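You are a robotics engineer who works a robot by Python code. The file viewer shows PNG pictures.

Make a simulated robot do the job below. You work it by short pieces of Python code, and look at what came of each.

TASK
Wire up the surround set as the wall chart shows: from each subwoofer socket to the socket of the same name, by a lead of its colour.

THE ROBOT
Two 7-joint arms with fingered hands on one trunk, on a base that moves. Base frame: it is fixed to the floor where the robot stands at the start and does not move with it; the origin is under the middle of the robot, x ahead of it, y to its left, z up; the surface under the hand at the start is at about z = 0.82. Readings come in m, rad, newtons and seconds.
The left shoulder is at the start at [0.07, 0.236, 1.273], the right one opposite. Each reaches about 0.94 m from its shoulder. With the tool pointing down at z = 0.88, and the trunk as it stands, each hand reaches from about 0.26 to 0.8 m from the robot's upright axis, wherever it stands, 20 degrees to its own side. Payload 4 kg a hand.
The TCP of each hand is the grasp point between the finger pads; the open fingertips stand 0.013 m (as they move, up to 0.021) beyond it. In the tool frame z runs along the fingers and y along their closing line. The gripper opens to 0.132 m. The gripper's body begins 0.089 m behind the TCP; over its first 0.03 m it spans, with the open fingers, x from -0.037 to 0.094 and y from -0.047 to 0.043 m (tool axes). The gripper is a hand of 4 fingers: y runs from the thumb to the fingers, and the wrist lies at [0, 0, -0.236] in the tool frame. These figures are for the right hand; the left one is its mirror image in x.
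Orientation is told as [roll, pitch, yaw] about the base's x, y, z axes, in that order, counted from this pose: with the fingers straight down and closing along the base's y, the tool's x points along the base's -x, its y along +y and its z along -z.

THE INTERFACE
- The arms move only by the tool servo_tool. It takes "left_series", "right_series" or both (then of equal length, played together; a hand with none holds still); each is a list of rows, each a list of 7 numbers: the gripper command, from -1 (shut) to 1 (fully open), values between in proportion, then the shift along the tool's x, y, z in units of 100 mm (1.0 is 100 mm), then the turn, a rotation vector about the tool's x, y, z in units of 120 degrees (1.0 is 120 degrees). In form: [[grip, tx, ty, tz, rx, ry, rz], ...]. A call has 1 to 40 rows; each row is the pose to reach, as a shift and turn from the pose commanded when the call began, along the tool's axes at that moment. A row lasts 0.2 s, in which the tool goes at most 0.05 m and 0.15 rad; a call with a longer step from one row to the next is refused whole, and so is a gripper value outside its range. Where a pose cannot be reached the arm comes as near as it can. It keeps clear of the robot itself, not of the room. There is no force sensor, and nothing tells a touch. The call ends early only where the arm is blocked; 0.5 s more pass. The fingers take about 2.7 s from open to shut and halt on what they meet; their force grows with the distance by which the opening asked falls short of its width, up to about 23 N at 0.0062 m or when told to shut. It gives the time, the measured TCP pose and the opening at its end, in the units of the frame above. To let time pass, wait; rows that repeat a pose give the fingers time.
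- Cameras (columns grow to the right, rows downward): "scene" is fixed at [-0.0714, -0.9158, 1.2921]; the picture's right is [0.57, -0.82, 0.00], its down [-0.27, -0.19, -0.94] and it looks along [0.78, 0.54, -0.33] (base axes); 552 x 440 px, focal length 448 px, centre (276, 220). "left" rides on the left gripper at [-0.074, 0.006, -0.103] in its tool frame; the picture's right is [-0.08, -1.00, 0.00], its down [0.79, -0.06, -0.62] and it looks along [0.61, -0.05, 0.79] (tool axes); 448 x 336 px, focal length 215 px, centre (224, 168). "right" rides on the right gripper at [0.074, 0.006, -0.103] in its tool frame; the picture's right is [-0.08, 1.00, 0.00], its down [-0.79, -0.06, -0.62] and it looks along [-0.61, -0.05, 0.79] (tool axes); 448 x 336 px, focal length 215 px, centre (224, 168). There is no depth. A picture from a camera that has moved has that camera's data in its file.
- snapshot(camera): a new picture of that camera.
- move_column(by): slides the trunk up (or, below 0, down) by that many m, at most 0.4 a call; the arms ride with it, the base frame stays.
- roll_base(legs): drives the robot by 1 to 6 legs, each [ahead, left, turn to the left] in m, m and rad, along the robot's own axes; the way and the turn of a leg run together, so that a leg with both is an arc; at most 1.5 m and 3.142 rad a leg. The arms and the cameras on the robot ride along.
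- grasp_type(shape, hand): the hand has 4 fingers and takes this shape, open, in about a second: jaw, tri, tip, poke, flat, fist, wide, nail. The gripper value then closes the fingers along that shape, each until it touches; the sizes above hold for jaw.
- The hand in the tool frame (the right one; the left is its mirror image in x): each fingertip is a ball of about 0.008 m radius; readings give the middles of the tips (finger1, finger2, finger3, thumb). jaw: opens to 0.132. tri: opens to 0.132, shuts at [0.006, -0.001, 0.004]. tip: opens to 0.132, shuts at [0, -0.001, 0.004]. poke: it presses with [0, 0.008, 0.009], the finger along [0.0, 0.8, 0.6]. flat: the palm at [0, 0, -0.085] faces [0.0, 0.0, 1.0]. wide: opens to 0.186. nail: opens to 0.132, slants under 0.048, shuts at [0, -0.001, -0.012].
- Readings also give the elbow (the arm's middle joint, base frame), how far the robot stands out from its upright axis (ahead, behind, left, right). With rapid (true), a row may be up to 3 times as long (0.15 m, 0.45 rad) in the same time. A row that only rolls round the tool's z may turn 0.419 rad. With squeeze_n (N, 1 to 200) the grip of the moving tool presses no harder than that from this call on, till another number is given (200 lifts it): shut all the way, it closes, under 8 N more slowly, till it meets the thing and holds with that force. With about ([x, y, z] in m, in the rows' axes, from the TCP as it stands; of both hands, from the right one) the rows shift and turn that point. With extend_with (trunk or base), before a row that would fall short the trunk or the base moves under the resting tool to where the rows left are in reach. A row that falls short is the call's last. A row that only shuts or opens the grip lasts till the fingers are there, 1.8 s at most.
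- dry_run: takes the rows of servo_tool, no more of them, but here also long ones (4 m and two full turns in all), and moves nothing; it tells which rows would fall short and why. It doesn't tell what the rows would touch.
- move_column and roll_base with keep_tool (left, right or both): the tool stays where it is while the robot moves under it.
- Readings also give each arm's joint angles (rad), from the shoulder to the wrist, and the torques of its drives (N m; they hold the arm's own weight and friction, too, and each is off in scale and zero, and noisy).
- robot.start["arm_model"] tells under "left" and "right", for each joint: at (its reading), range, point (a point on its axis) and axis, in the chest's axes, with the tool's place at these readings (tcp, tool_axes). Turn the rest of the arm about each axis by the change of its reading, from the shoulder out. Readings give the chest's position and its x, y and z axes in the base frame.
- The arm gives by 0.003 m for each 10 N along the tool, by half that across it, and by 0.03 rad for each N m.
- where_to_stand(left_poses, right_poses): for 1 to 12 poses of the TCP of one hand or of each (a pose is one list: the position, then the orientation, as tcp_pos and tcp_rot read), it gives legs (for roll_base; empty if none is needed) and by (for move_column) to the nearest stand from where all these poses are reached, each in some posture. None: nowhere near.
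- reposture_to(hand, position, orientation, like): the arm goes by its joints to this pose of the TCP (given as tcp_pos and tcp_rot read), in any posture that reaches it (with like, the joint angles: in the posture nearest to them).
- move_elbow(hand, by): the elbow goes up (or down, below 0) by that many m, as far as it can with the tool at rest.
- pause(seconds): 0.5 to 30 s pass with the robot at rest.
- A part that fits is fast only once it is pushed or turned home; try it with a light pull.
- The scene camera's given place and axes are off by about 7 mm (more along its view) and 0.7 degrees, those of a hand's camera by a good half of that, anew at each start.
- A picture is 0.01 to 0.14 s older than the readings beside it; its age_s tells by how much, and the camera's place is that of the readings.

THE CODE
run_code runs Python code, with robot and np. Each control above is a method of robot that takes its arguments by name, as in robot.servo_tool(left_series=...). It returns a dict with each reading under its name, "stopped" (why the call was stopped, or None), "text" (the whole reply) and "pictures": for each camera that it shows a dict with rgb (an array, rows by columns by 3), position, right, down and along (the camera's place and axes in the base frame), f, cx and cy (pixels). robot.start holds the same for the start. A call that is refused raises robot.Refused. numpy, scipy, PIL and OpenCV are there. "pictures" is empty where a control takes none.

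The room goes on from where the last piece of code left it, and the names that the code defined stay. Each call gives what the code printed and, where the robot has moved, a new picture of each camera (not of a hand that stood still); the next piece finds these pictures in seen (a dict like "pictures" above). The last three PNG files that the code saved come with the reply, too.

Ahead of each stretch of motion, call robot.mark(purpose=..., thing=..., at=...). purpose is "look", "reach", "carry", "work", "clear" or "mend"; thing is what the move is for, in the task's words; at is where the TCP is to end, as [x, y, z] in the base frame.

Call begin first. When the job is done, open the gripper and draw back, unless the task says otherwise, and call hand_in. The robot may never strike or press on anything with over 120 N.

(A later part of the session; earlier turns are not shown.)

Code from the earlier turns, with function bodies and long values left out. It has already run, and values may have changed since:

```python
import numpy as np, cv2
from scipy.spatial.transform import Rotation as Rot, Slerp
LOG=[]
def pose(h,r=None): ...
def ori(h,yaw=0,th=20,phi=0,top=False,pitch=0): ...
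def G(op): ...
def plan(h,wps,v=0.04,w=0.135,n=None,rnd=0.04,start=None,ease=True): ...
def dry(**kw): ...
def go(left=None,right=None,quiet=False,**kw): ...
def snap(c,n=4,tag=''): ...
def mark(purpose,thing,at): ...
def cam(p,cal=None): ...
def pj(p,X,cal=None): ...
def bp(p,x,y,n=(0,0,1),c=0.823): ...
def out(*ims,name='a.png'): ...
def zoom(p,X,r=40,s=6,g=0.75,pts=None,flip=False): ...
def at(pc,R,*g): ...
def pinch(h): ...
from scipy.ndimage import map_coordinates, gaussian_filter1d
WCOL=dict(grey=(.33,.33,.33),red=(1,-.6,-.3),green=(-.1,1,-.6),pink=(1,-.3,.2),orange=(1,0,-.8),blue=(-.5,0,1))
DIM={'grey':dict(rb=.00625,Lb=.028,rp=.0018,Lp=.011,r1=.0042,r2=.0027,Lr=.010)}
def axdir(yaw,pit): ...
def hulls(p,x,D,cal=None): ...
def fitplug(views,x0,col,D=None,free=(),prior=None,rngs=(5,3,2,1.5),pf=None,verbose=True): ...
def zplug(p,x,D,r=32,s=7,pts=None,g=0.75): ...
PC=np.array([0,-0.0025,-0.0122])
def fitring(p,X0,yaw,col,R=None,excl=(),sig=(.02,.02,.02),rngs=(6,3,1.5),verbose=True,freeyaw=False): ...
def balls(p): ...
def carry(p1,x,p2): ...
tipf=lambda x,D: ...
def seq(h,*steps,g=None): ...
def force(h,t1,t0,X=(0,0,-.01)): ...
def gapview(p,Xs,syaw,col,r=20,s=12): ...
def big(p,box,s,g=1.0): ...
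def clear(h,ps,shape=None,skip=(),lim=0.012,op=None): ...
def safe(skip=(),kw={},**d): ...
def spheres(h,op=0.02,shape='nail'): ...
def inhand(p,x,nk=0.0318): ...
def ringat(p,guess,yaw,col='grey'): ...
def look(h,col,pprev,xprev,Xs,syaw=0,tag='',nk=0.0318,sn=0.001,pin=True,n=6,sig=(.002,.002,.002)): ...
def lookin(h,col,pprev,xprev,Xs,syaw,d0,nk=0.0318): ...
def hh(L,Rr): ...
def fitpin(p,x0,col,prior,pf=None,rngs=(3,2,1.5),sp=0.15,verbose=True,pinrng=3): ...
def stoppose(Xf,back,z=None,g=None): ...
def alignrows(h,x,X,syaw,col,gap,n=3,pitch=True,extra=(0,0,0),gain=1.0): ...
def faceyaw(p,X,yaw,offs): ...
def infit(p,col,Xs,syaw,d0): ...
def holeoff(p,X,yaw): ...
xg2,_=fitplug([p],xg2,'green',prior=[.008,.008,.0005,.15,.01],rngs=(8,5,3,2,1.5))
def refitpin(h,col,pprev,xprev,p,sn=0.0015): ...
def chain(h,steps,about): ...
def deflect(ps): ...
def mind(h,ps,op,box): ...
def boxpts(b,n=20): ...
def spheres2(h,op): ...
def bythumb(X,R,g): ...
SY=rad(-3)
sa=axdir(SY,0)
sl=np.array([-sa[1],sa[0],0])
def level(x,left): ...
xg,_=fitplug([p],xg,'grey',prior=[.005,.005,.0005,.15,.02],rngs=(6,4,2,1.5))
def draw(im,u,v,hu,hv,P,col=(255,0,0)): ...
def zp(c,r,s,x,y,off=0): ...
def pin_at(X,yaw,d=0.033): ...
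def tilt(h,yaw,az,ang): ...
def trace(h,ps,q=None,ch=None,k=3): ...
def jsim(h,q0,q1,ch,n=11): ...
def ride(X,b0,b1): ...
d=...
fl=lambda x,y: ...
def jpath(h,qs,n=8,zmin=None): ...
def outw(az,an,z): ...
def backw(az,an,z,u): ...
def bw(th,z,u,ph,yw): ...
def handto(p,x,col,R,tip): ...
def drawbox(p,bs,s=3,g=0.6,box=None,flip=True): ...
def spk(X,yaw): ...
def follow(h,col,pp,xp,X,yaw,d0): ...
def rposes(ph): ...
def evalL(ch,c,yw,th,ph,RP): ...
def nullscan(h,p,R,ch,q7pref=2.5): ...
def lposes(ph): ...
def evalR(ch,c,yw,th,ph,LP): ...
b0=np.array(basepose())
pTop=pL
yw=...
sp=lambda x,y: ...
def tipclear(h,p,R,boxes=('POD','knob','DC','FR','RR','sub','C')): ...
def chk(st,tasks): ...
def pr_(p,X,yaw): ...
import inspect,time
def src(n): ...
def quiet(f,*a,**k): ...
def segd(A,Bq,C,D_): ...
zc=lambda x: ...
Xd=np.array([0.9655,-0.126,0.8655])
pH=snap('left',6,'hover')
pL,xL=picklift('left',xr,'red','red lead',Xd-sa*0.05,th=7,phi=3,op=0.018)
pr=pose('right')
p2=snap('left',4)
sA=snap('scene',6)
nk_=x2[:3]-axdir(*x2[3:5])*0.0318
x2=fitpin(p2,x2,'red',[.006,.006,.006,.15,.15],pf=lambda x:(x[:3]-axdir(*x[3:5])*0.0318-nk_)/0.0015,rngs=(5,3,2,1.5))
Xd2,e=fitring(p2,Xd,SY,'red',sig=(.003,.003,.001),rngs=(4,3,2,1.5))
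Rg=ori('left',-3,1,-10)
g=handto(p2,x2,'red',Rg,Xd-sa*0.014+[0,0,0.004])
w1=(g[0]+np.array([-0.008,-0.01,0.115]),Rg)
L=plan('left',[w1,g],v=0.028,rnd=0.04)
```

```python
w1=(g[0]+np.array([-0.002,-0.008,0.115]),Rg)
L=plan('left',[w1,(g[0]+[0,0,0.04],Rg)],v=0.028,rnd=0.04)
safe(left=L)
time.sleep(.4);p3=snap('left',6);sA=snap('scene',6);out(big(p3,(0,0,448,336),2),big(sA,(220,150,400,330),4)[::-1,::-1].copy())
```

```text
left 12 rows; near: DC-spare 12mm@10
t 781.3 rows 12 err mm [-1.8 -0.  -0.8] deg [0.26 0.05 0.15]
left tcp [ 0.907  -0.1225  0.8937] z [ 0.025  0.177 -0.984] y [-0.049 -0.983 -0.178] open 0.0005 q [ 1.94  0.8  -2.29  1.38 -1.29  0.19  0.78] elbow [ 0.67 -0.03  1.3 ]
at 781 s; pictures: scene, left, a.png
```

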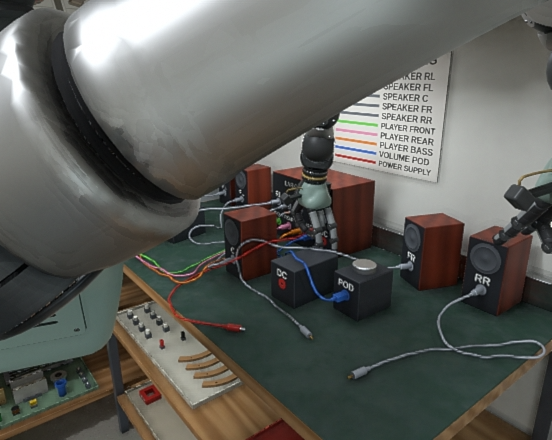

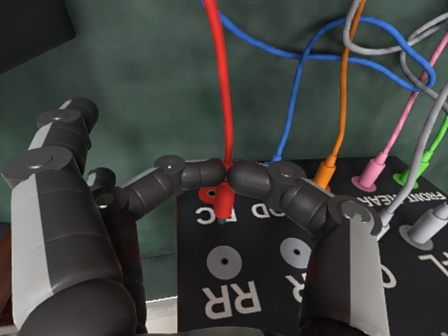

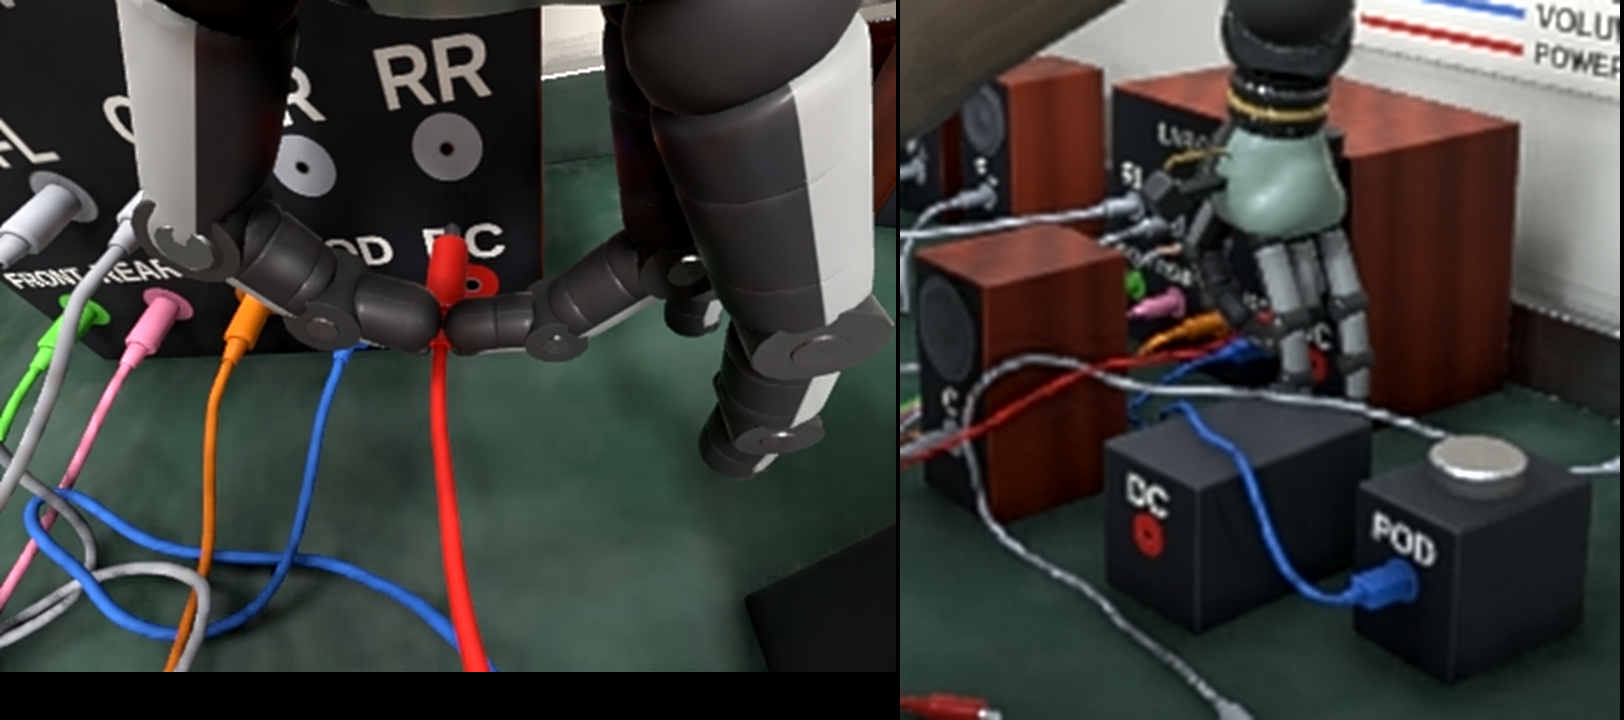

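```python
XRR,_=fitring(p3,np.array([0.9655,-0.126,0.9255]),SY,'grey',sig=(.003,.003,.002),rngs=(5,3,2,1.5))
XFR,_=fitring(p3,np.array([0.968,-0.076,0.9255]),SY,'grey',sig=(.003,.003,.002),rngs=(5,3,2,1.5))
pL,xL,X1=look('left','red',p2,x2,XRR-[0,0,0.06],syaw=SY,pin=False)
print(np.degrees(xL[3:5]))
out(zplug(pL,xL,DIM['red'],35,9))
```

```text
ring [ 0.963  -0.1256  0.9256] yaw -3.0 sd mm [0.38 0.06 0.19] n 72 mad 0.07
ring [ 0.966  -0.0763  0.9257] yaw -3.0 sd mm [0.55 0.24 0.28] n 63 mad 0.07
plug front [ 0.9425 -0.1229  0.9022] yaw,pitch [-4.3  5. ] sd mm [0.79 0.24 0.68] [1.  1.9] n [55] mad [0.29] {}
ring [ 0.9636 -0.1254  0.8661] yaw -3.0 sd mm [1.41 0.1  1.29] n 28 mad 0.05
tip-socket mm (along,left,up) [-11.7   1.2  37. ] yaw err -1.3 in hand [ 3.9 -3.1 -5.2] [ 0.5 -4.2]
[-4.293   4.9509]
at 781 s; pictures: a.png
```

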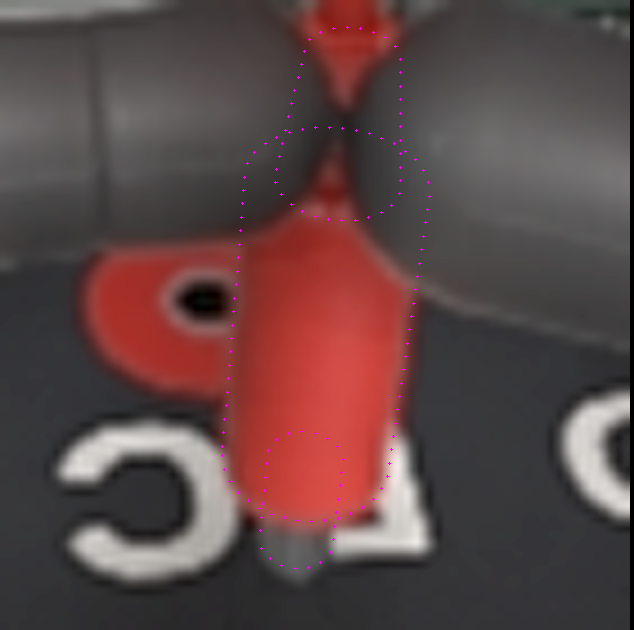

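```python
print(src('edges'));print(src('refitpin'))
xc=carry(p2,x2,p3);out(zplug(p3,xc,DIM['red'],35,9),zplug(p2,x2,DIM['red'],35,9))
```

```text
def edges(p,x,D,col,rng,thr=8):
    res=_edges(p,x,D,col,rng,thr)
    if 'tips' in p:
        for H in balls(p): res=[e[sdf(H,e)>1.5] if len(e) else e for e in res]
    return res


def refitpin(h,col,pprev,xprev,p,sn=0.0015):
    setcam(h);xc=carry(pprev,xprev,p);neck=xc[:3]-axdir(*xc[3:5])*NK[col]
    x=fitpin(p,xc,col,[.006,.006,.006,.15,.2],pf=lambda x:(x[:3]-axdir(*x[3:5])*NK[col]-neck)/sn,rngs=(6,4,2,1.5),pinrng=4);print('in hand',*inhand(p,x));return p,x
at 781 s; pictures: a.png
```

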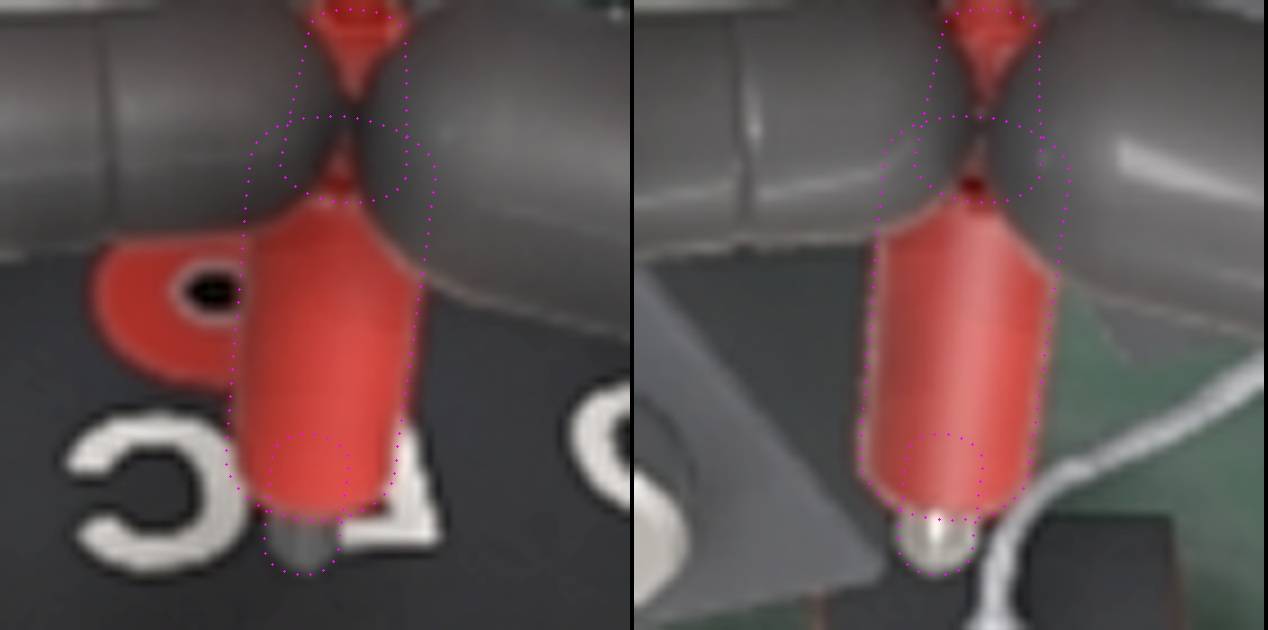

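```python
X1=np.array([0.9632,-0.1255,0.8657]);pL,xL=p3,xc
Rg=ori('left',-2.3,1,-10);g=handto(pL,xL,'red',Rg,X1-sa*0.005+[0,0,0.001])
L=plan('left',[(g[0]-sa*0.003+[0,0,0.008],Rg),g],v=0.014,rnd=0.01);clear('left',L,lim=0.015)
go(left=L)
time.sleep(.4);p4=snap('left',8);xc=carry(pL,xL,p4)
X,e=fitring(p4,X1,SY,'red',excl=hulls(p4,xc,DIM['red'])+balls(p4),rngs=(6,4,2,1.5),sig=(.001,.002,.001))
Q=Rot.from_euler('z',SY).as_matrix();print((tipf(xc,DIM['red'])-X)@Q*1e3,pr_(p4,X,SY))
out(zplug(p4,xc,DIM['red'],38,9),big(snap('scene',6),(220,150,400,330),4)[::-1,::-1].copy())
```

```text
left 5 rows; near: bench-spare 8mm@4, DC-spare 10mm@0, C-cam 13mm@2
t 782.8 rows 5 err mm [1.6 0.  0.8] deg [-0.15 -0.04 -0.1 ]
left tcp [ 0.916  -0.1238  0.8558] z [ 0.025  0.17  -0.985] y [-0.041 -0.984 -0.171] open 0.0005 q [ 1.84  0.78 -2.28  1.31 -1.22  0.18  0.78] elbow [ 0.67 -0.04  1.27]
ring [ 0.9633 -0.126   0.8674] yaw -3.0 sd mm [0.45 0.08 0.29] n 54 mad 0.05
[-4.4901 -0.8218  1.8165] [-47.3   0.2   0.4]
at 783 s; pictures: scene, left, a.png
```

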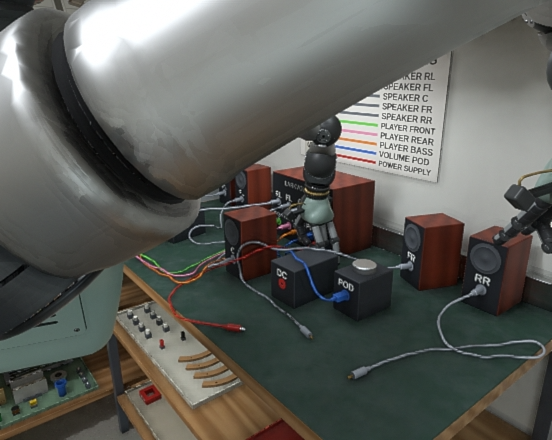

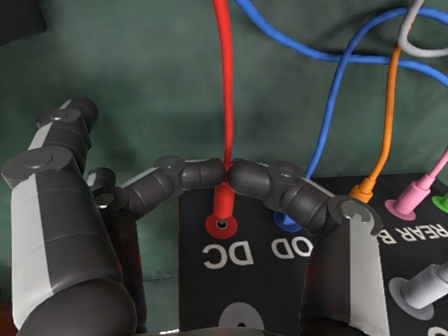

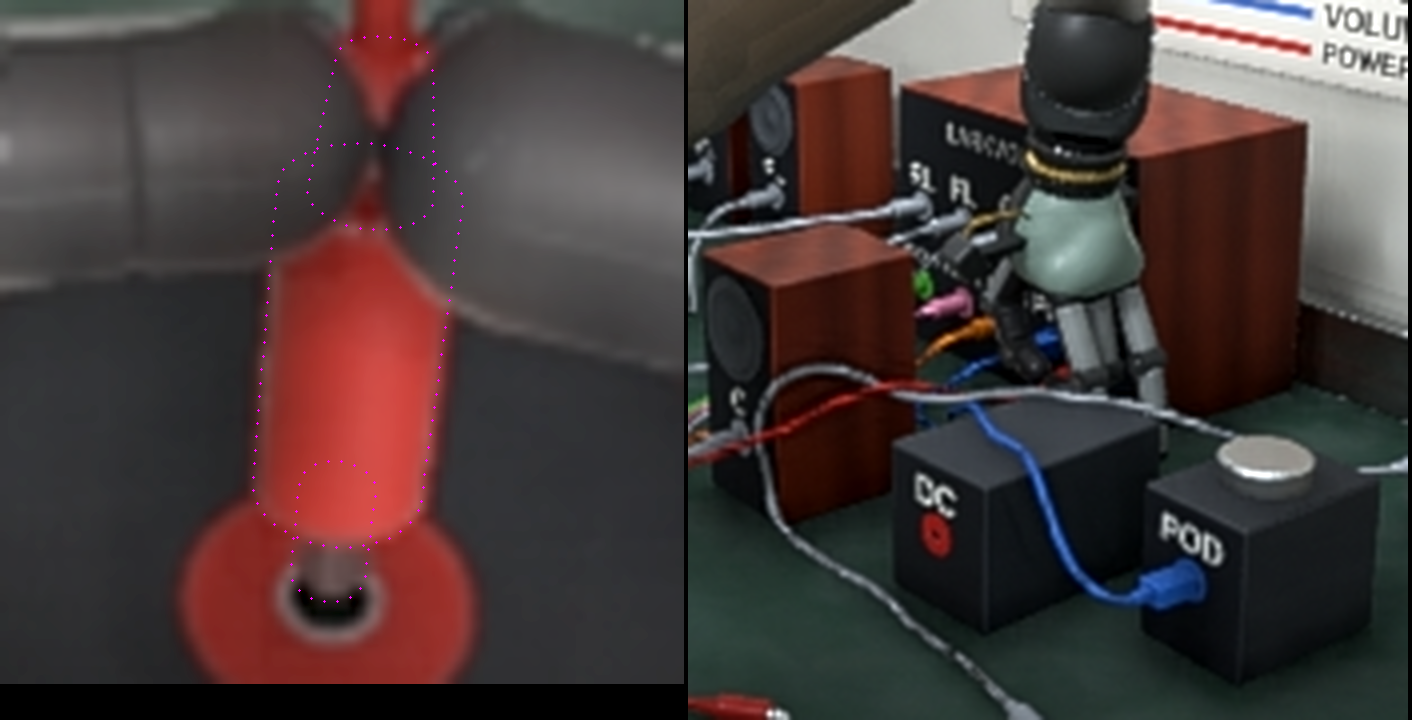

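```python
pL,xL,X1=p4,xc,X;T0=LOG[-1]
mark('work','red plug into subwoofer DC',pose('left')[0]+sa*0.016)
go(left=seq('left',sa*0.004+sl*0.0003,sa*0.0075+sl*0.0004))
pL,xL,X1=lookin('left','red',pL,xL,X1,SY,0.003);print(pr_(pL,X1,SY))
out(zplug(pL,xL,DIM['red'],36,10),zoom(pL,X1-sa*0.005,18,20))
```

```text
t 783.6 rows 2 err mm [-1.4  0.9  1.5] deg [0.01 0.17 0.  ]
left tcp [ 0.9221 -0.1229  0.8573] z [ 0.022  0.17  -0.985] y [-0.042 -0.984 -0.171] open 0.0005 q [ 1.83  0.76 -2.28  1.27 -1.22  0.2   0.75] elbow [ 0.68 -0.05  1.27]
depth 2.7 yaw err -0.5 pitch 5.6 in hand [ 2.1 -0.8 -5.4] [ 0.1 -4.9] socket [ 0.9624 -0.126   0.8664] moved [-1.  -0.1 -1. ] open 0.0005
force on hand [-1.6  0.  -1.5] resid [ 0.7 -0.8 -1.1 -0.   0.   0.  -0.8]
[-40.3   0.9   1.1]
at 784 s; pictures: scene, left, a.png
```

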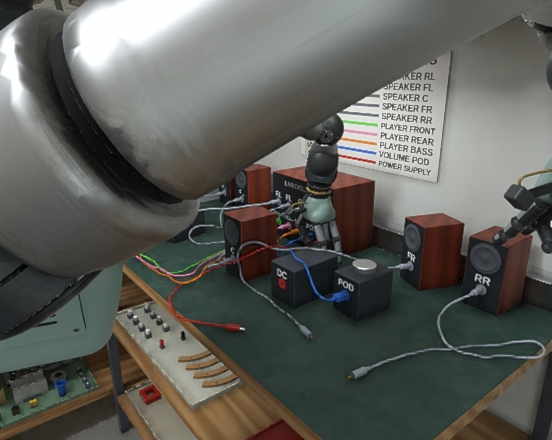

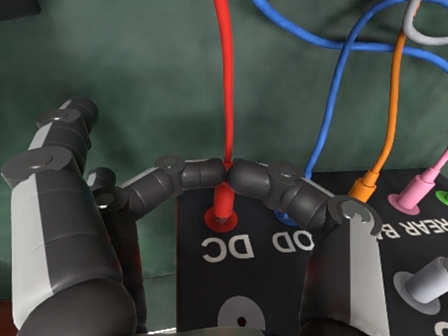

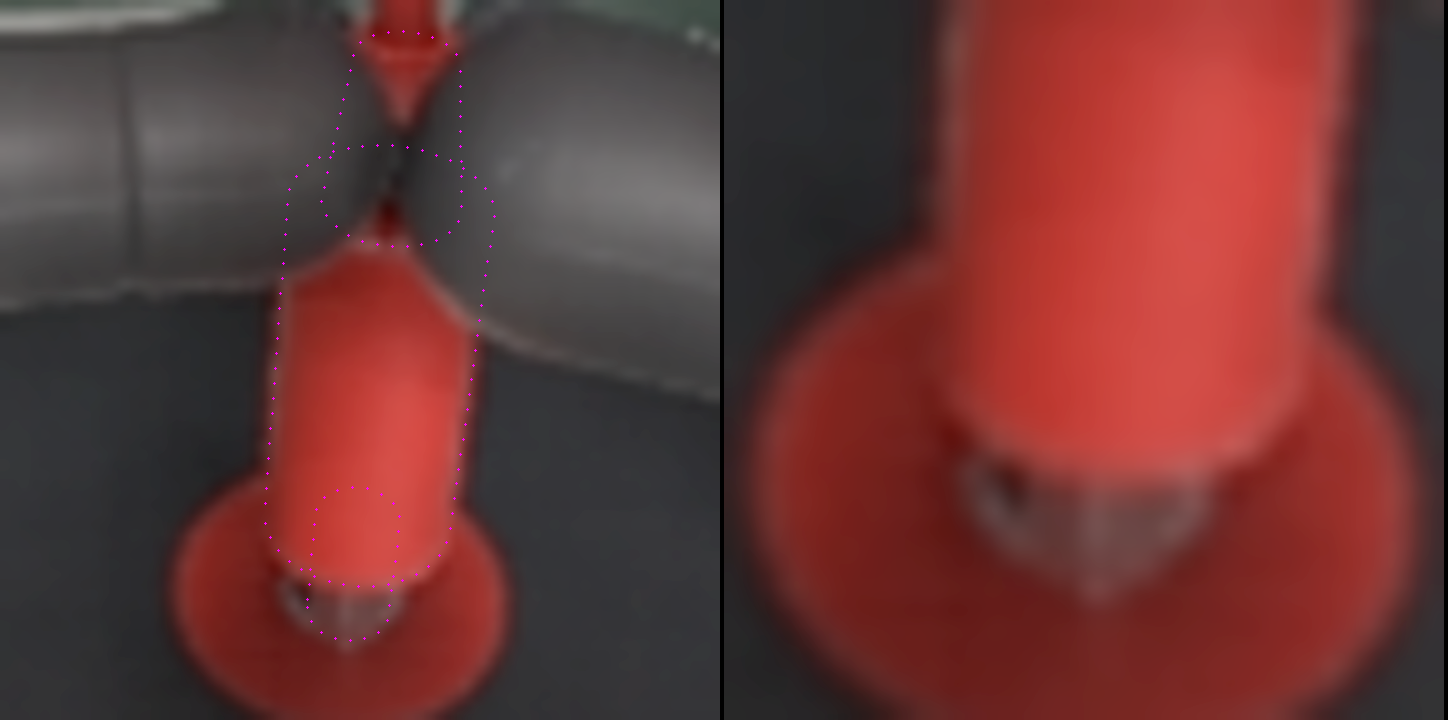

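```python
import cv2
def enh(p,X,r=14,s=24,ch=1,lo=20,hi=130,circ=(0.003,0.0044),yaw=None):
    yaw=SY if yaw is None else yaw
    c=pj(p,X);x0,y0=int(round(c[0]))-r,int(round(c[1]))-r;I=p['rgb'][y0:y0+2*r+1,x0:x0+2*r+1,ch].astype(float)
    I=cv2.resize(np.clip((I-lo)/(hi-lo),0,1)*255,None,fx=s,fy=s,interpolation=cv2.INTER_CUBIC).clip(0,255).astype(np.uint8);I=np.dstack([I]*3).copy()
    a=axdir(yaw,0);l=np.array([-a[1],a[0],0])
    for rr in circ:
        for t in np.linspace(0,2*np.pi,36):
            q=pj(p,X+rr*(np.cos(t)*l+np.sin(t)*np.array([0,0,1])));cv2.circle(I,(int((q[0]-x0+.5)*s),int((q[1]-y0+.5)*s)),1,(255,0,255),-1)
    return I
p5=snap('left',16)
out(enh(p4,X),enh(p5,X1))
```

```text
at 784 s; pictures: a.png
```

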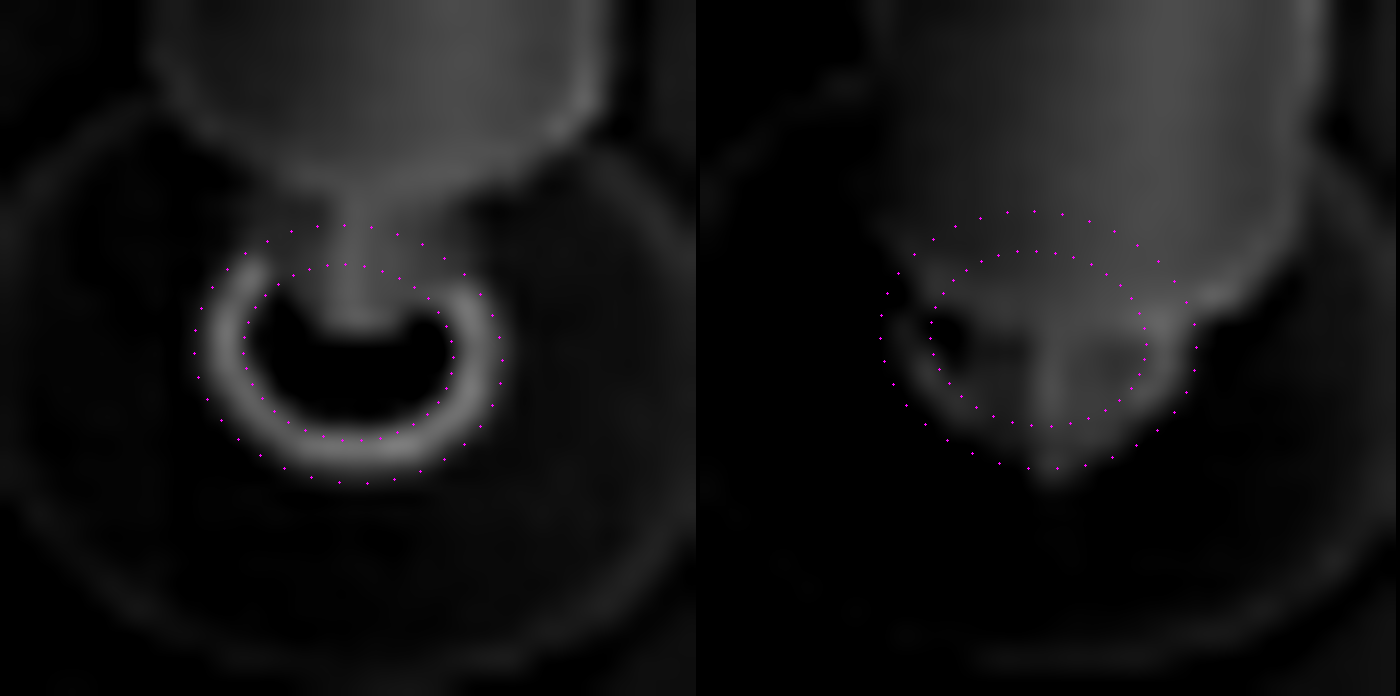

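```python
pL,xL=p5,carry(p4,xc,p5)
go(left=seq('left',-sa*0.0012-sl*0.0004+[0,0,-0.002],-sl*0.0006+[0,0,-0.003]))
time.sleep(.4);p6=snap('left',12);X1=ringat(p6,X1,SY,'red');X1=ringat(p6,X1,SY,'red');x6=carry(pL,xL,p6)
print(X1,(tipf(x6,DIM['red'])-X1)@Q*1e3,pr_(p6,X1,SY));force('left',LOG[-1],T0)
out(enh(p6,X1),zplug(p6,x6,DIM['red'],36,10))
```

```text
t 784.2 rows 2 err mm [ 0.3 -0.3 -1.4] deg [0. 0. 0.]
left tcp [ 0.9224 -0.1237  0.8529] z [ 0.022  0.17  -0.985] y [-0.042 -0.984 -0.171] open 0.0005 q [ 1.83  0.76 -2.28  1.26 -1.22  0.2   0.75] elbow [ 0.68 -0.05  1.27]
[ 0.9621 -0.1258  0.8676] [ 3.1837 -0.4493 -1.1424] [-39.5   0.4  -2.2]
force on hand [-1.3  0.4 -0.5] resid [ 0.5 -0.7 -1.  -0.3  0.1  0.3  0.2]
at 784 s; pictures: scene, left, a.png
```

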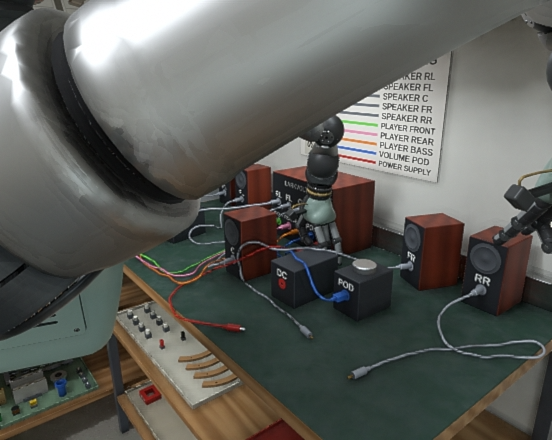

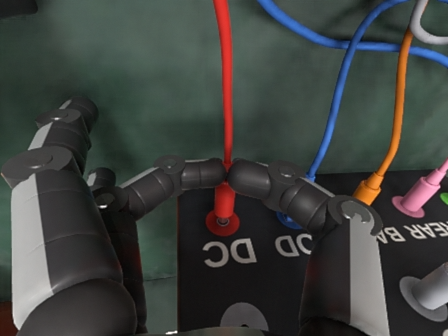

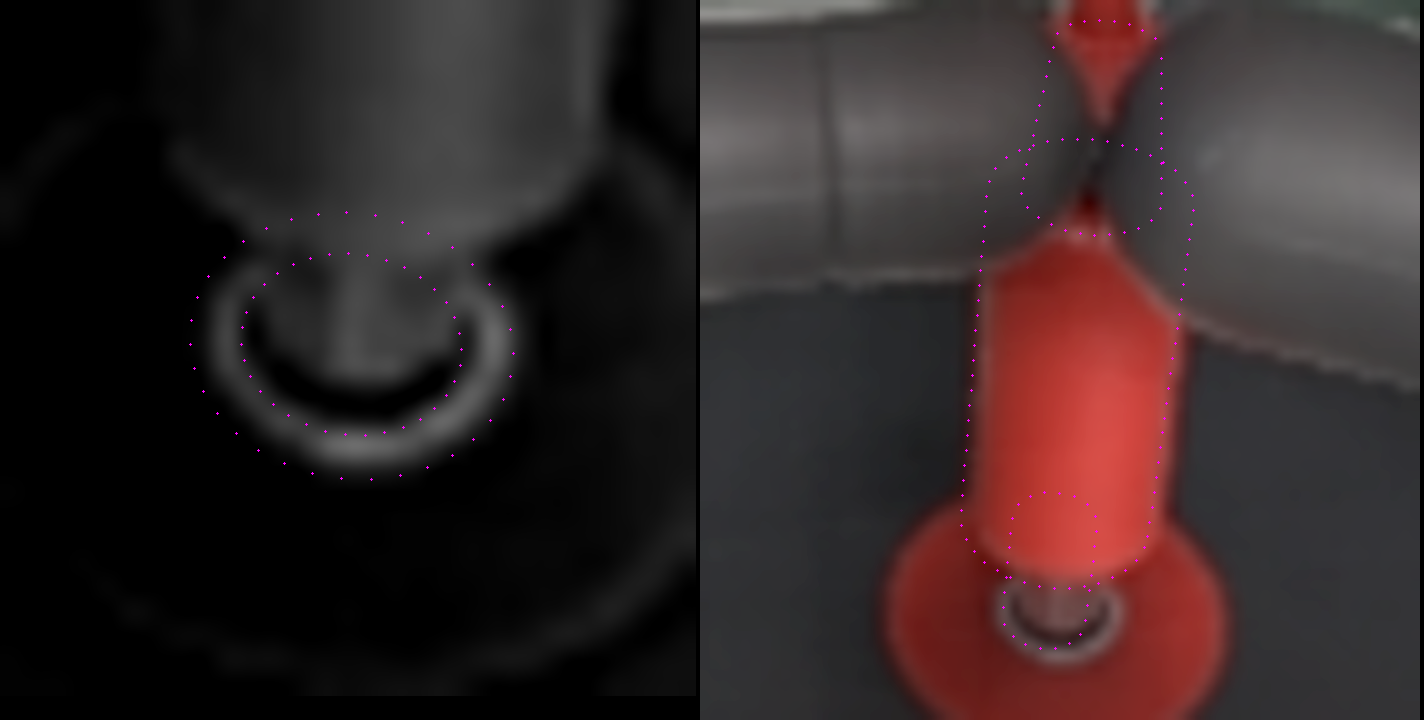

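```python
pL,xL=p6,x6
go(left=seq('left',sa*0.003+[0,0,0.0002],sa*0.006+[0,0,0.0008]))
pL,xL,X1=lookin('left','red',pL,xL,X1,SY,0.006);print(pr_(pL,X1,SY))
out(enh(pL,X1),zplug(pL,xL,DIM['red'],36,10))
```

```text
t 784.9 rows 2 err mm [-3.8  1.9  1.3] deg [0.06 0.17 0.06]
left tcp [ 0.9246 -0.1221  0.855 ] z [ 0.019  0.171 -0.985] y [-0.041 -0.984 -0.172] open 0.0001 q [ 1.82  0.74 -2.29  1.23 -1.22  0.21  0.74] elbow [ 0.68 -0.05  1.27]
depth 3.1 yaw err -2.5 pitch 12.0 in hand [ 1.3 -1.9 -3.3] [  0.9 -11.6] socket [ 0.963  -0.1246  0.8668] moved [ 1.   1.2 -0.9] open 0.0001
force on hand [-8.5  0.6 -1.5] resid [ 0.4 -0.2 -0.7 -0.3  0.   0.1 -1. ]
[-37.1   1.   -2. ]
at 785 s; pictures: scene, a.png
```

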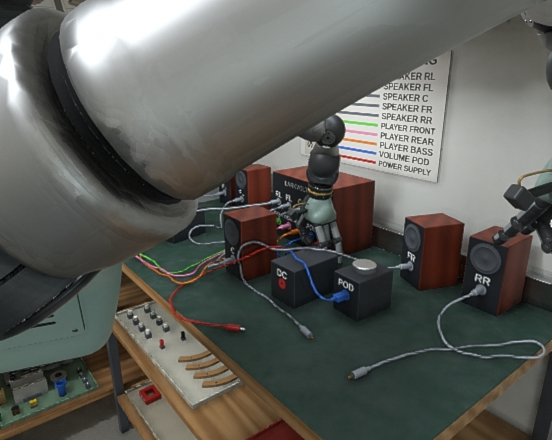

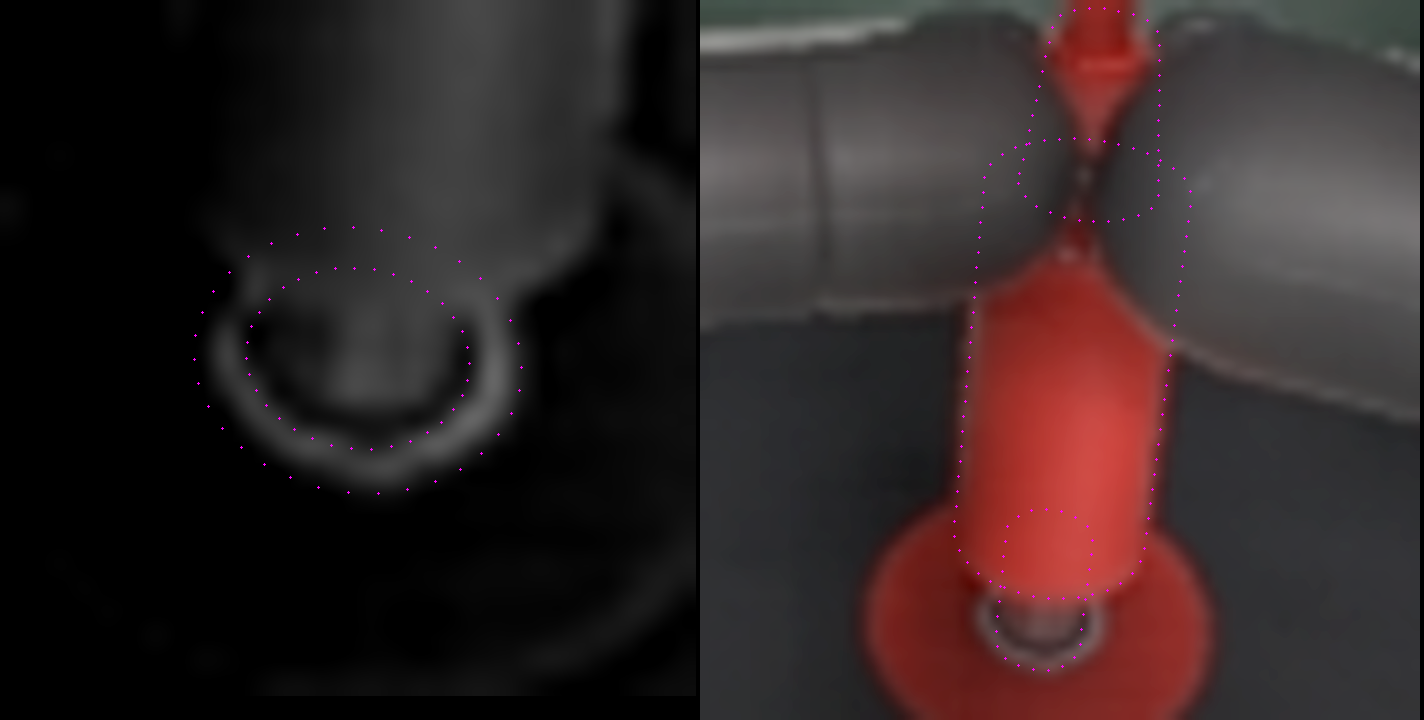

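```python
pc=pinch('left')
L=chain('left',[(np.array([0,0,0.003])-sl*0.001,-sl*2),(sa*0.002+[0,0,0.005]-sl*0.0015,-sl*3.5),(sa*0.005+[0,0,0.0055]-sl*0.0015,-sl*5)],pc)
clear('left',L,lim=0.015);go(left=L)
pL,xL,X1=lookin('left','red',pL,xL,X1,SY,0.007);print(pr_(pL,X1,SY))
out(enh(pL,X1),zplug(pL,xL,DIM['red'],36,10))
```

```text
left 3 rows; near: sub-palm 10mm@0, bench-spare 11mm@0, sub-wrist 14mm@0
t 786.0 rows 3 err mm [ 1.2 -0.3 -2.6] deg [0.06 0.3  0.06]
left tcp [ 0.9318 -0.1242  0.858 ] z [ 0.1    0.168 -0.981] y [-0.026 -0.985 -0.171] open 0.0 q [ 1.83  0.8  -2.23  1.32 -1.21  0.1   0.78] elbow [ 0.67 -0.04  1.27]
depth 9.0 yaw err 1.2 pitch 6.0 in hand [-1.3  0.1 -5.7] [-0.8 -0.5] socket [ 0.9619 -0.1265  0.867 ] moved [-1.1 -1.9  0.2] open 0.0
force on hand [-9.   2.1 -2.7] resid [-0.1 -0.5  0.   0.2 -0.2 -0.3 -0.3]
[-31.6  -0.4   3.2]
at 786 s; pictures: scene, left, a.png
```

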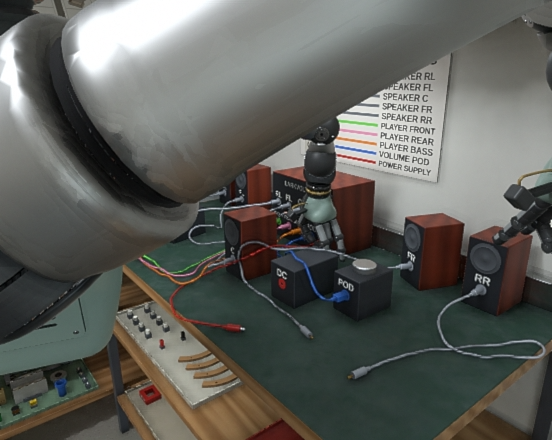

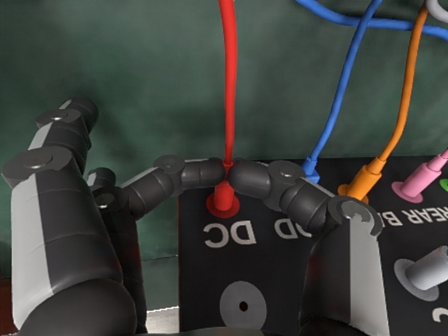

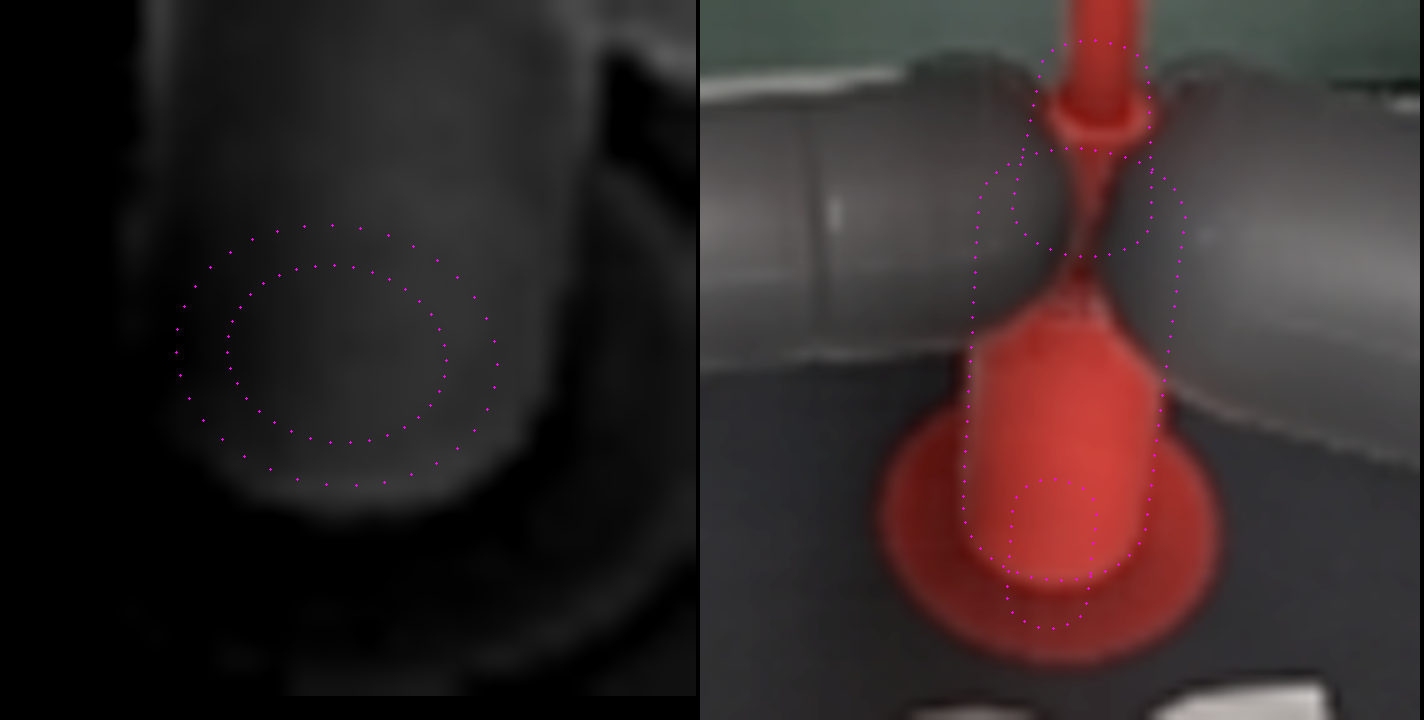

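```python
pc=pinch('left')
L=chain('left',[(sa*0.003+[0,0,0.0004],-sl*0.5),(sa*0.0055+[0,0,0.0008],-sl*1)],pc);go(left=L)
time.sleep(.4);p7=snap('left',10);x7,X7=infit(p7,'red',X1,SY,0.0095);force('left',LOG[-1],T0)
out(gapview(p7,X7,SY,'red'),gapview(pL,X1,SY,'red'))
```

```text
t 786.8 rows 2 err mm [-4.7  0.3 -0.6] deg [-0.15  0.38  0.1 ]
left tcp [ 0.9329 -0.1242  0.8582] z [ 0.11   0.165 -0.98 ] y [-0.023 -0.985 -0.168] open 0.0001 q [ 1.83  0.81 -2.23  1.32 -1.2   0.09  0.78] elbow [ 0.67 -0.03  1.26]
567 depth 9.2 yaw -2.9 pitch 3.1 ring [ 0.963  -0.1266  0.868 ] pinch-ring [-31.2   0.7   3.2] hand yaw -2.3
force on hand [-19.5   2.1  -3.3] resid [-0.2 -0.2  0.3  1.1 -0.2 -0.7 -1.1]
at 787 s; pictures: scene, a.png
```

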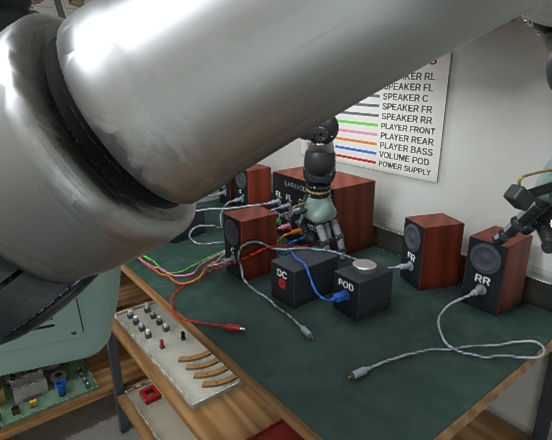

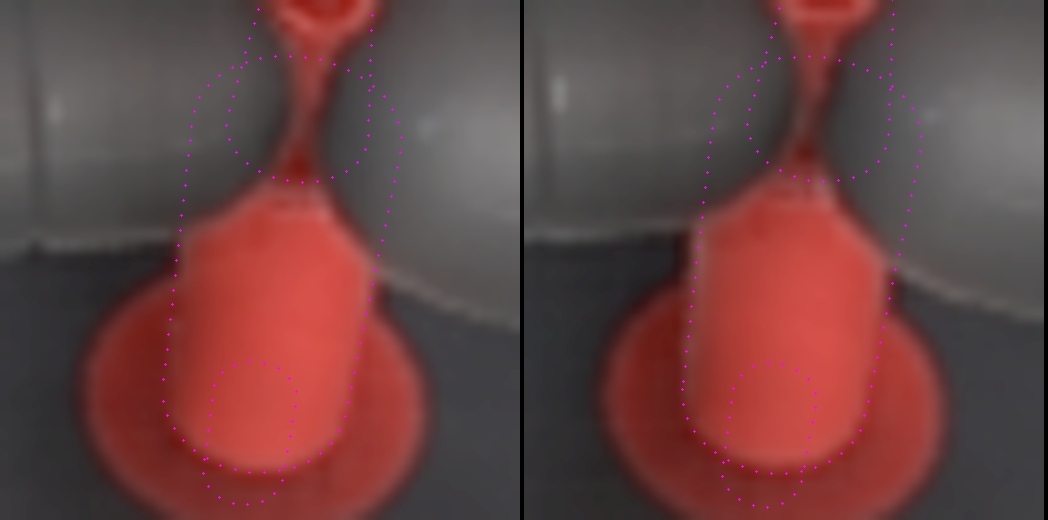

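```python
mark('work','red plug in subwoofer DC (light pull)',pose('left')[0]-sa*0.004)
go(left=seq('left',-sa*0.006,-sa*0.0125))
time.sleep(.4);p8=snap('left',10);x8,X8=infit(p8,'red',X7,SY,0.0095);force('left',LOG[-1],T0)
out(gapview(p8,X8,SY,'red'))
```

```text
t 787.9 rows 2 err mm [10.3 -2.5  1.5] deg [ 0.07 -1.04 -0.04]
left tcp [ 0.9307 -0.126   0.8597] z [ 0.128  0.166 -0.978] y [-0.02  -0.985 -0.17 ] open 0.0 q [ 1.84  0.83 -2.22  1.38 -1.2   0.05  0.81] elbow [ 0.67 -0.03  1.27]
568 depth 9.0 yaw 2.7 pitch 3.5 ring [ 0.9648 -0.1264  0.8672] pinch-ring [-32.8  -1.6   4.3] hand yaw -2.4
force on hand [ 5.4  1.8 -2.2] resid [-0.4  0.4  0.7  0.9 -0.1 -0.6 -0.4]
at 788 s; pictures: scene, a.png
```

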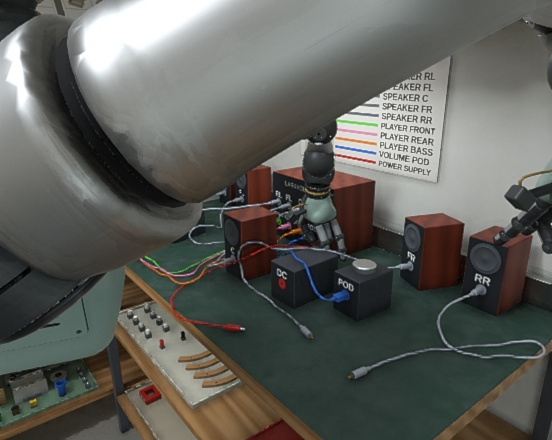

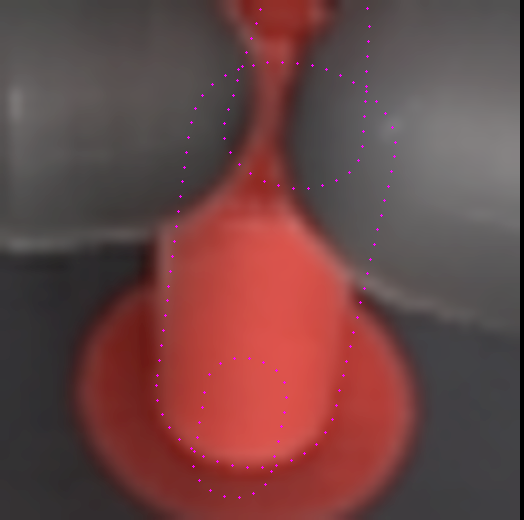

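```python
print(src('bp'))
f0=bp(pH,(256,246),0.8263);b0=bp(pH,(268,232),0.8263);print(f0,b0)
d=f0-b0;yw=np.arctan2(d[1],d[0])
xg,_=fitplug([pH],np.r_[f0,yw,0],'grey',prior=[.008,.008,.0003,.3,.01],rngs=(5,3,2,1.5))
xg2,_=fitplug([p2],xg,'grey',prior=[.008,.008,.0003,.3,.01],rngs=(5,3,2,1.5))
sA=snap('scene',6)
out(zplug(pH,xg,DIM['grey'],25,8),zplug(p2,xg2,DIM['grey'],25,8),zplug(sA,xg2,DIM['grey'],20,10))
```

```text
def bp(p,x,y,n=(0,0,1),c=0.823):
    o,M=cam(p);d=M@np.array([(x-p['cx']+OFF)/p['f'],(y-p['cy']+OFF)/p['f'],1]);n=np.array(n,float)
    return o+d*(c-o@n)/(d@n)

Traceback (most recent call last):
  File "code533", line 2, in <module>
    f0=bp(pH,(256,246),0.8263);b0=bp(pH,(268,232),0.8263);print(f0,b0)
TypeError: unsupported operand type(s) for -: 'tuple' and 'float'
at 788 s; pictures: none, as the robot has not moved
```

```python
f0=bp(pH,256,246,c=0.8263);b0=bp(pH,268,232,c=0.8263);print(f0,b0)
d=f0-b0;yw=np.arctan2(d[1],d[0])
xg,_=fitplug([pH],np.r_[f0,yw,0],'grey',prior=[.008,.008,.0003,.3,.01],rngs=(5,3,2,1.5))
xg2,_=fitplug([p2],xg,'grey',prior=[.008,.008,.0003,.3,.01],rngs=(5,3,2,1.5))
sA=snap('scene',6)
out(zplug(pH,xg,DIM['grey'],25,8),zplug(p2,xg2,DIM['grey'],25,8),zplug(sA,xg2,DIM['grey'],20,10))
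```

```text
[ 0.6838 -0.386   0.8263] [ 0.6896 -0.3524  0.8263]
plug front [ 0.6828 -0.3822  0.8263] yaw,pitch [-102.9   -0.1] sd mm [0.27 0.84 0.3 ] [0.9 0.6] n [48] mad [0.12] {}
plug front [ 0.6815 -0.3784  0.8262] yaw,pitch [-103.    -0.1] sd mm [0.15 0.36 0.3 ] [0.5 0.6] n [69] mad [0.1] {}
at 788 s; pictures: a.png
```

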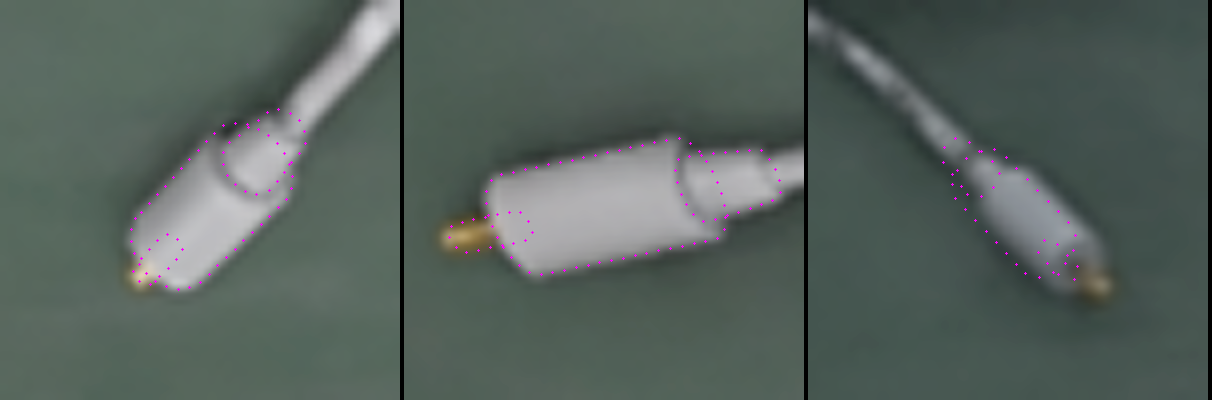

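```python
gp=xg2[:3]-axdir(xg2[3],0)*0.0318;gp[2]=0.8288;print(gp)
for yaw in (-103,-97,-92):
    for th in (5,0):
        print(yaw,th,end=' ');clear('left',[at(gp,ori('left',yaw,th,3),G(0.018))],lim=0.03)
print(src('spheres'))
```

```text
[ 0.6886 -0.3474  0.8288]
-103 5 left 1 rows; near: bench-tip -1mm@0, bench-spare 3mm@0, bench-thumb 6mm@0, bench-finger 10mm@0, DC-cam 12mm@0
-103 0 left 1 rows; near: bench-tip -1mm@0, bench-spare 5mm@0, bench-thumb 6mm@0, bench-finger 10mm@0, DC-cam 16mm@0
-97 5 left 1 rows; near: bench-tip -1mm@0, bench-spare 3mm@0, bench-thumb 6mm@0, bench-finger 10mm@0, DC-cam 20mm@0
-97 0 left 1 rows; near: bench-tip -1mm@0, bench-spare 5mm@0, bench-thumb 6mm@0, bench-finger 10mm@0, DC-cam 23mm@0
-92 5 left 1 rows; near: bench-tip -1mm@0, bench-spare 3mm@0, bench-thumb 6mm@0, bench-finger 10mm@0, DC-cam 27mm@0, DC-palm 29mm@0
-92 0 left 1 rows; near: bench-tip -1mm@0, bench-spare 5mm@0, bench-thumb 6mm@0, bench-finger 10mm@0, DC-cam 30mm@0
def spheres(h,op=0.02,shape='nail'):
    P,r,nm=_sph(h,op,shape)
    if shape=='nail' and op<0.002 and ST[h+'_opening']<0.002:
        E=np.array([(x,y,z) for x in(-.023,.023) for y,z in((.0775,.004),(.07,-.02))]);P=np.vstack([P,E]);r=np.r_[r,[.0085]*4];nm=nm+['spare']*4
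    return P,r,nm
at 788 s; pictures: none, as the robot has not moved
```

```python
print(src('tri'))
def cordpts(p,col,box,thr):
    I=p['rgb'].astype(float)@np.array(WCOL[col]);x0,y0,x1,y1=box;m=I[y0:y1,x0:x1]>thr;ys,xs=np.nonzero(m);return np.c_[xs+x0,ys+y0]
from scipy.ndimage import distance_transform_edt as edt
def dmap(p,mask): return edt(~mask)
def bluemask(p):
    I=p['rgb'].astype(float);return (I[...,2]-I[...,0]>45)&(I[...,2]-I[...,1]>18)
views=[pTop,p2,sA];DM=[dmap(p,bluemask(p)) for p in views]
U,V,Z=np.meshgrid(np.arange(0.72,0.80,0.002),np.arange(-0.39,-0.27,0.002),np.arange(0.83,0.92,0.002),indexing='ij');Pq=np.c_[U.ravel(),V.ravel(),Z.ravel()]
ok=np.ones(len(Pq),bool)
for p,dm,tol in zip(views,DM,(1.0,1.0,2.5)):
    o,M=cam(p);c=(Pq-o)@M;q=c[:,:2]/c[:,2:]*p['f']+[p['cx'],p['cy']];d=map_coordinates(dm,[q[:,1],q[:,0]],order=1,cval=99);ok&=d<tol
Pb=Pq[ok];print(len(Pb))
for v in np.arange(-0.38,-0.27,0.01):
    m=abs(Pb[:,1]-v)<0.003
    if m.any(): print(round(v,3),Pb[m].mean(0).round(3),Pb[m].min(0).round(3))
Ps,rs,nm=spheres('left',0.018)
for yaw in (-103,-95):
  for phi in (3,6):
    P_,R_=at(gp,ori('left',yaw,5,phi));W=P_+Ps@R_.T;d=np.linalg.norm(W[:,None]-Pb[None],axis=2)-rs[:,None];k=np.unravel_index(d.argmin(),d.shape);print(yaw,phi,d.min().round(4),nm[k[0]],W[k[0]].round(3),rs[k[0]],Pb[k[1]].round(3))
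```

```text
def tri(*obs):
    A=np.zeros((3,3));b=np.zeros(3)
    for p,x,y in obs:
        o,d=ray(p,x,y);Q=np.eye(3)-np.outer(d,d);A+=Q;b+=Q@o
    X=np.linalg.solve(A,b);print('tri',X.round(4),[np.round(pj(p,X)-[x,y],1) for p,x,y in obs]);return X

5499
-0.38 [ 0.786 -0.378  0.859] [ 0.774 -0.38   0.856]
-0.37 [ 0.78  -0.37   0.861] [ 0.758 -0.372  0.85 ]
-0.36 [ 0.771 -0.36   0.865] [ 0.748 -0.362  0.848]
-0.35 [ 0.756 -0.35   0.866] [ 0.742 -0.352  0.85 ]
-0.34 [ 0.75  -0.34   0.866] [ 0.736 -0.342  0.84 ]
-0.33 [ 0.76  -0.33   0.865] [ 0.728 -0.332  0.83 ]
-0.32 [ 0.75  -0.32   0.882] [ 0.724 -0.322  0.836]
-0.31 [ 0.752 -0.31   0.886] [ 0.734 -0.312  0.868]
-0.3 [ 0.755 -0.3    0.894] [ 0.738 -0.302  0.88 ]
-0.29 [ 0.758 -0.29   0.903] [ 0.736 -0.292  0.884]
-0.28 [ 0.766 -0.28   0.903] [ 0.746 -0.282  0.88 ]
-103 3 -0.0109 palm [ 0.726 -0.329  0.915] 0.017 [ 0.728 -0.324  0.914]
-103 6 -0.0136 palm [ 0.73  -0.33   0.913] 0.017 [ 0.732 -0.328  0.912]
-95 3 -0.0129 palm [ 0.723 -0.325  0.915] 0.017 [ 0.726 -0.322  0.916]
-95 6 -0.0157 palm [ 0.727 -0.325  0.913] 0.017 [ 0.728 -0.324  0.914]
at 788 s; pictures: none, as the robot has not moved
```

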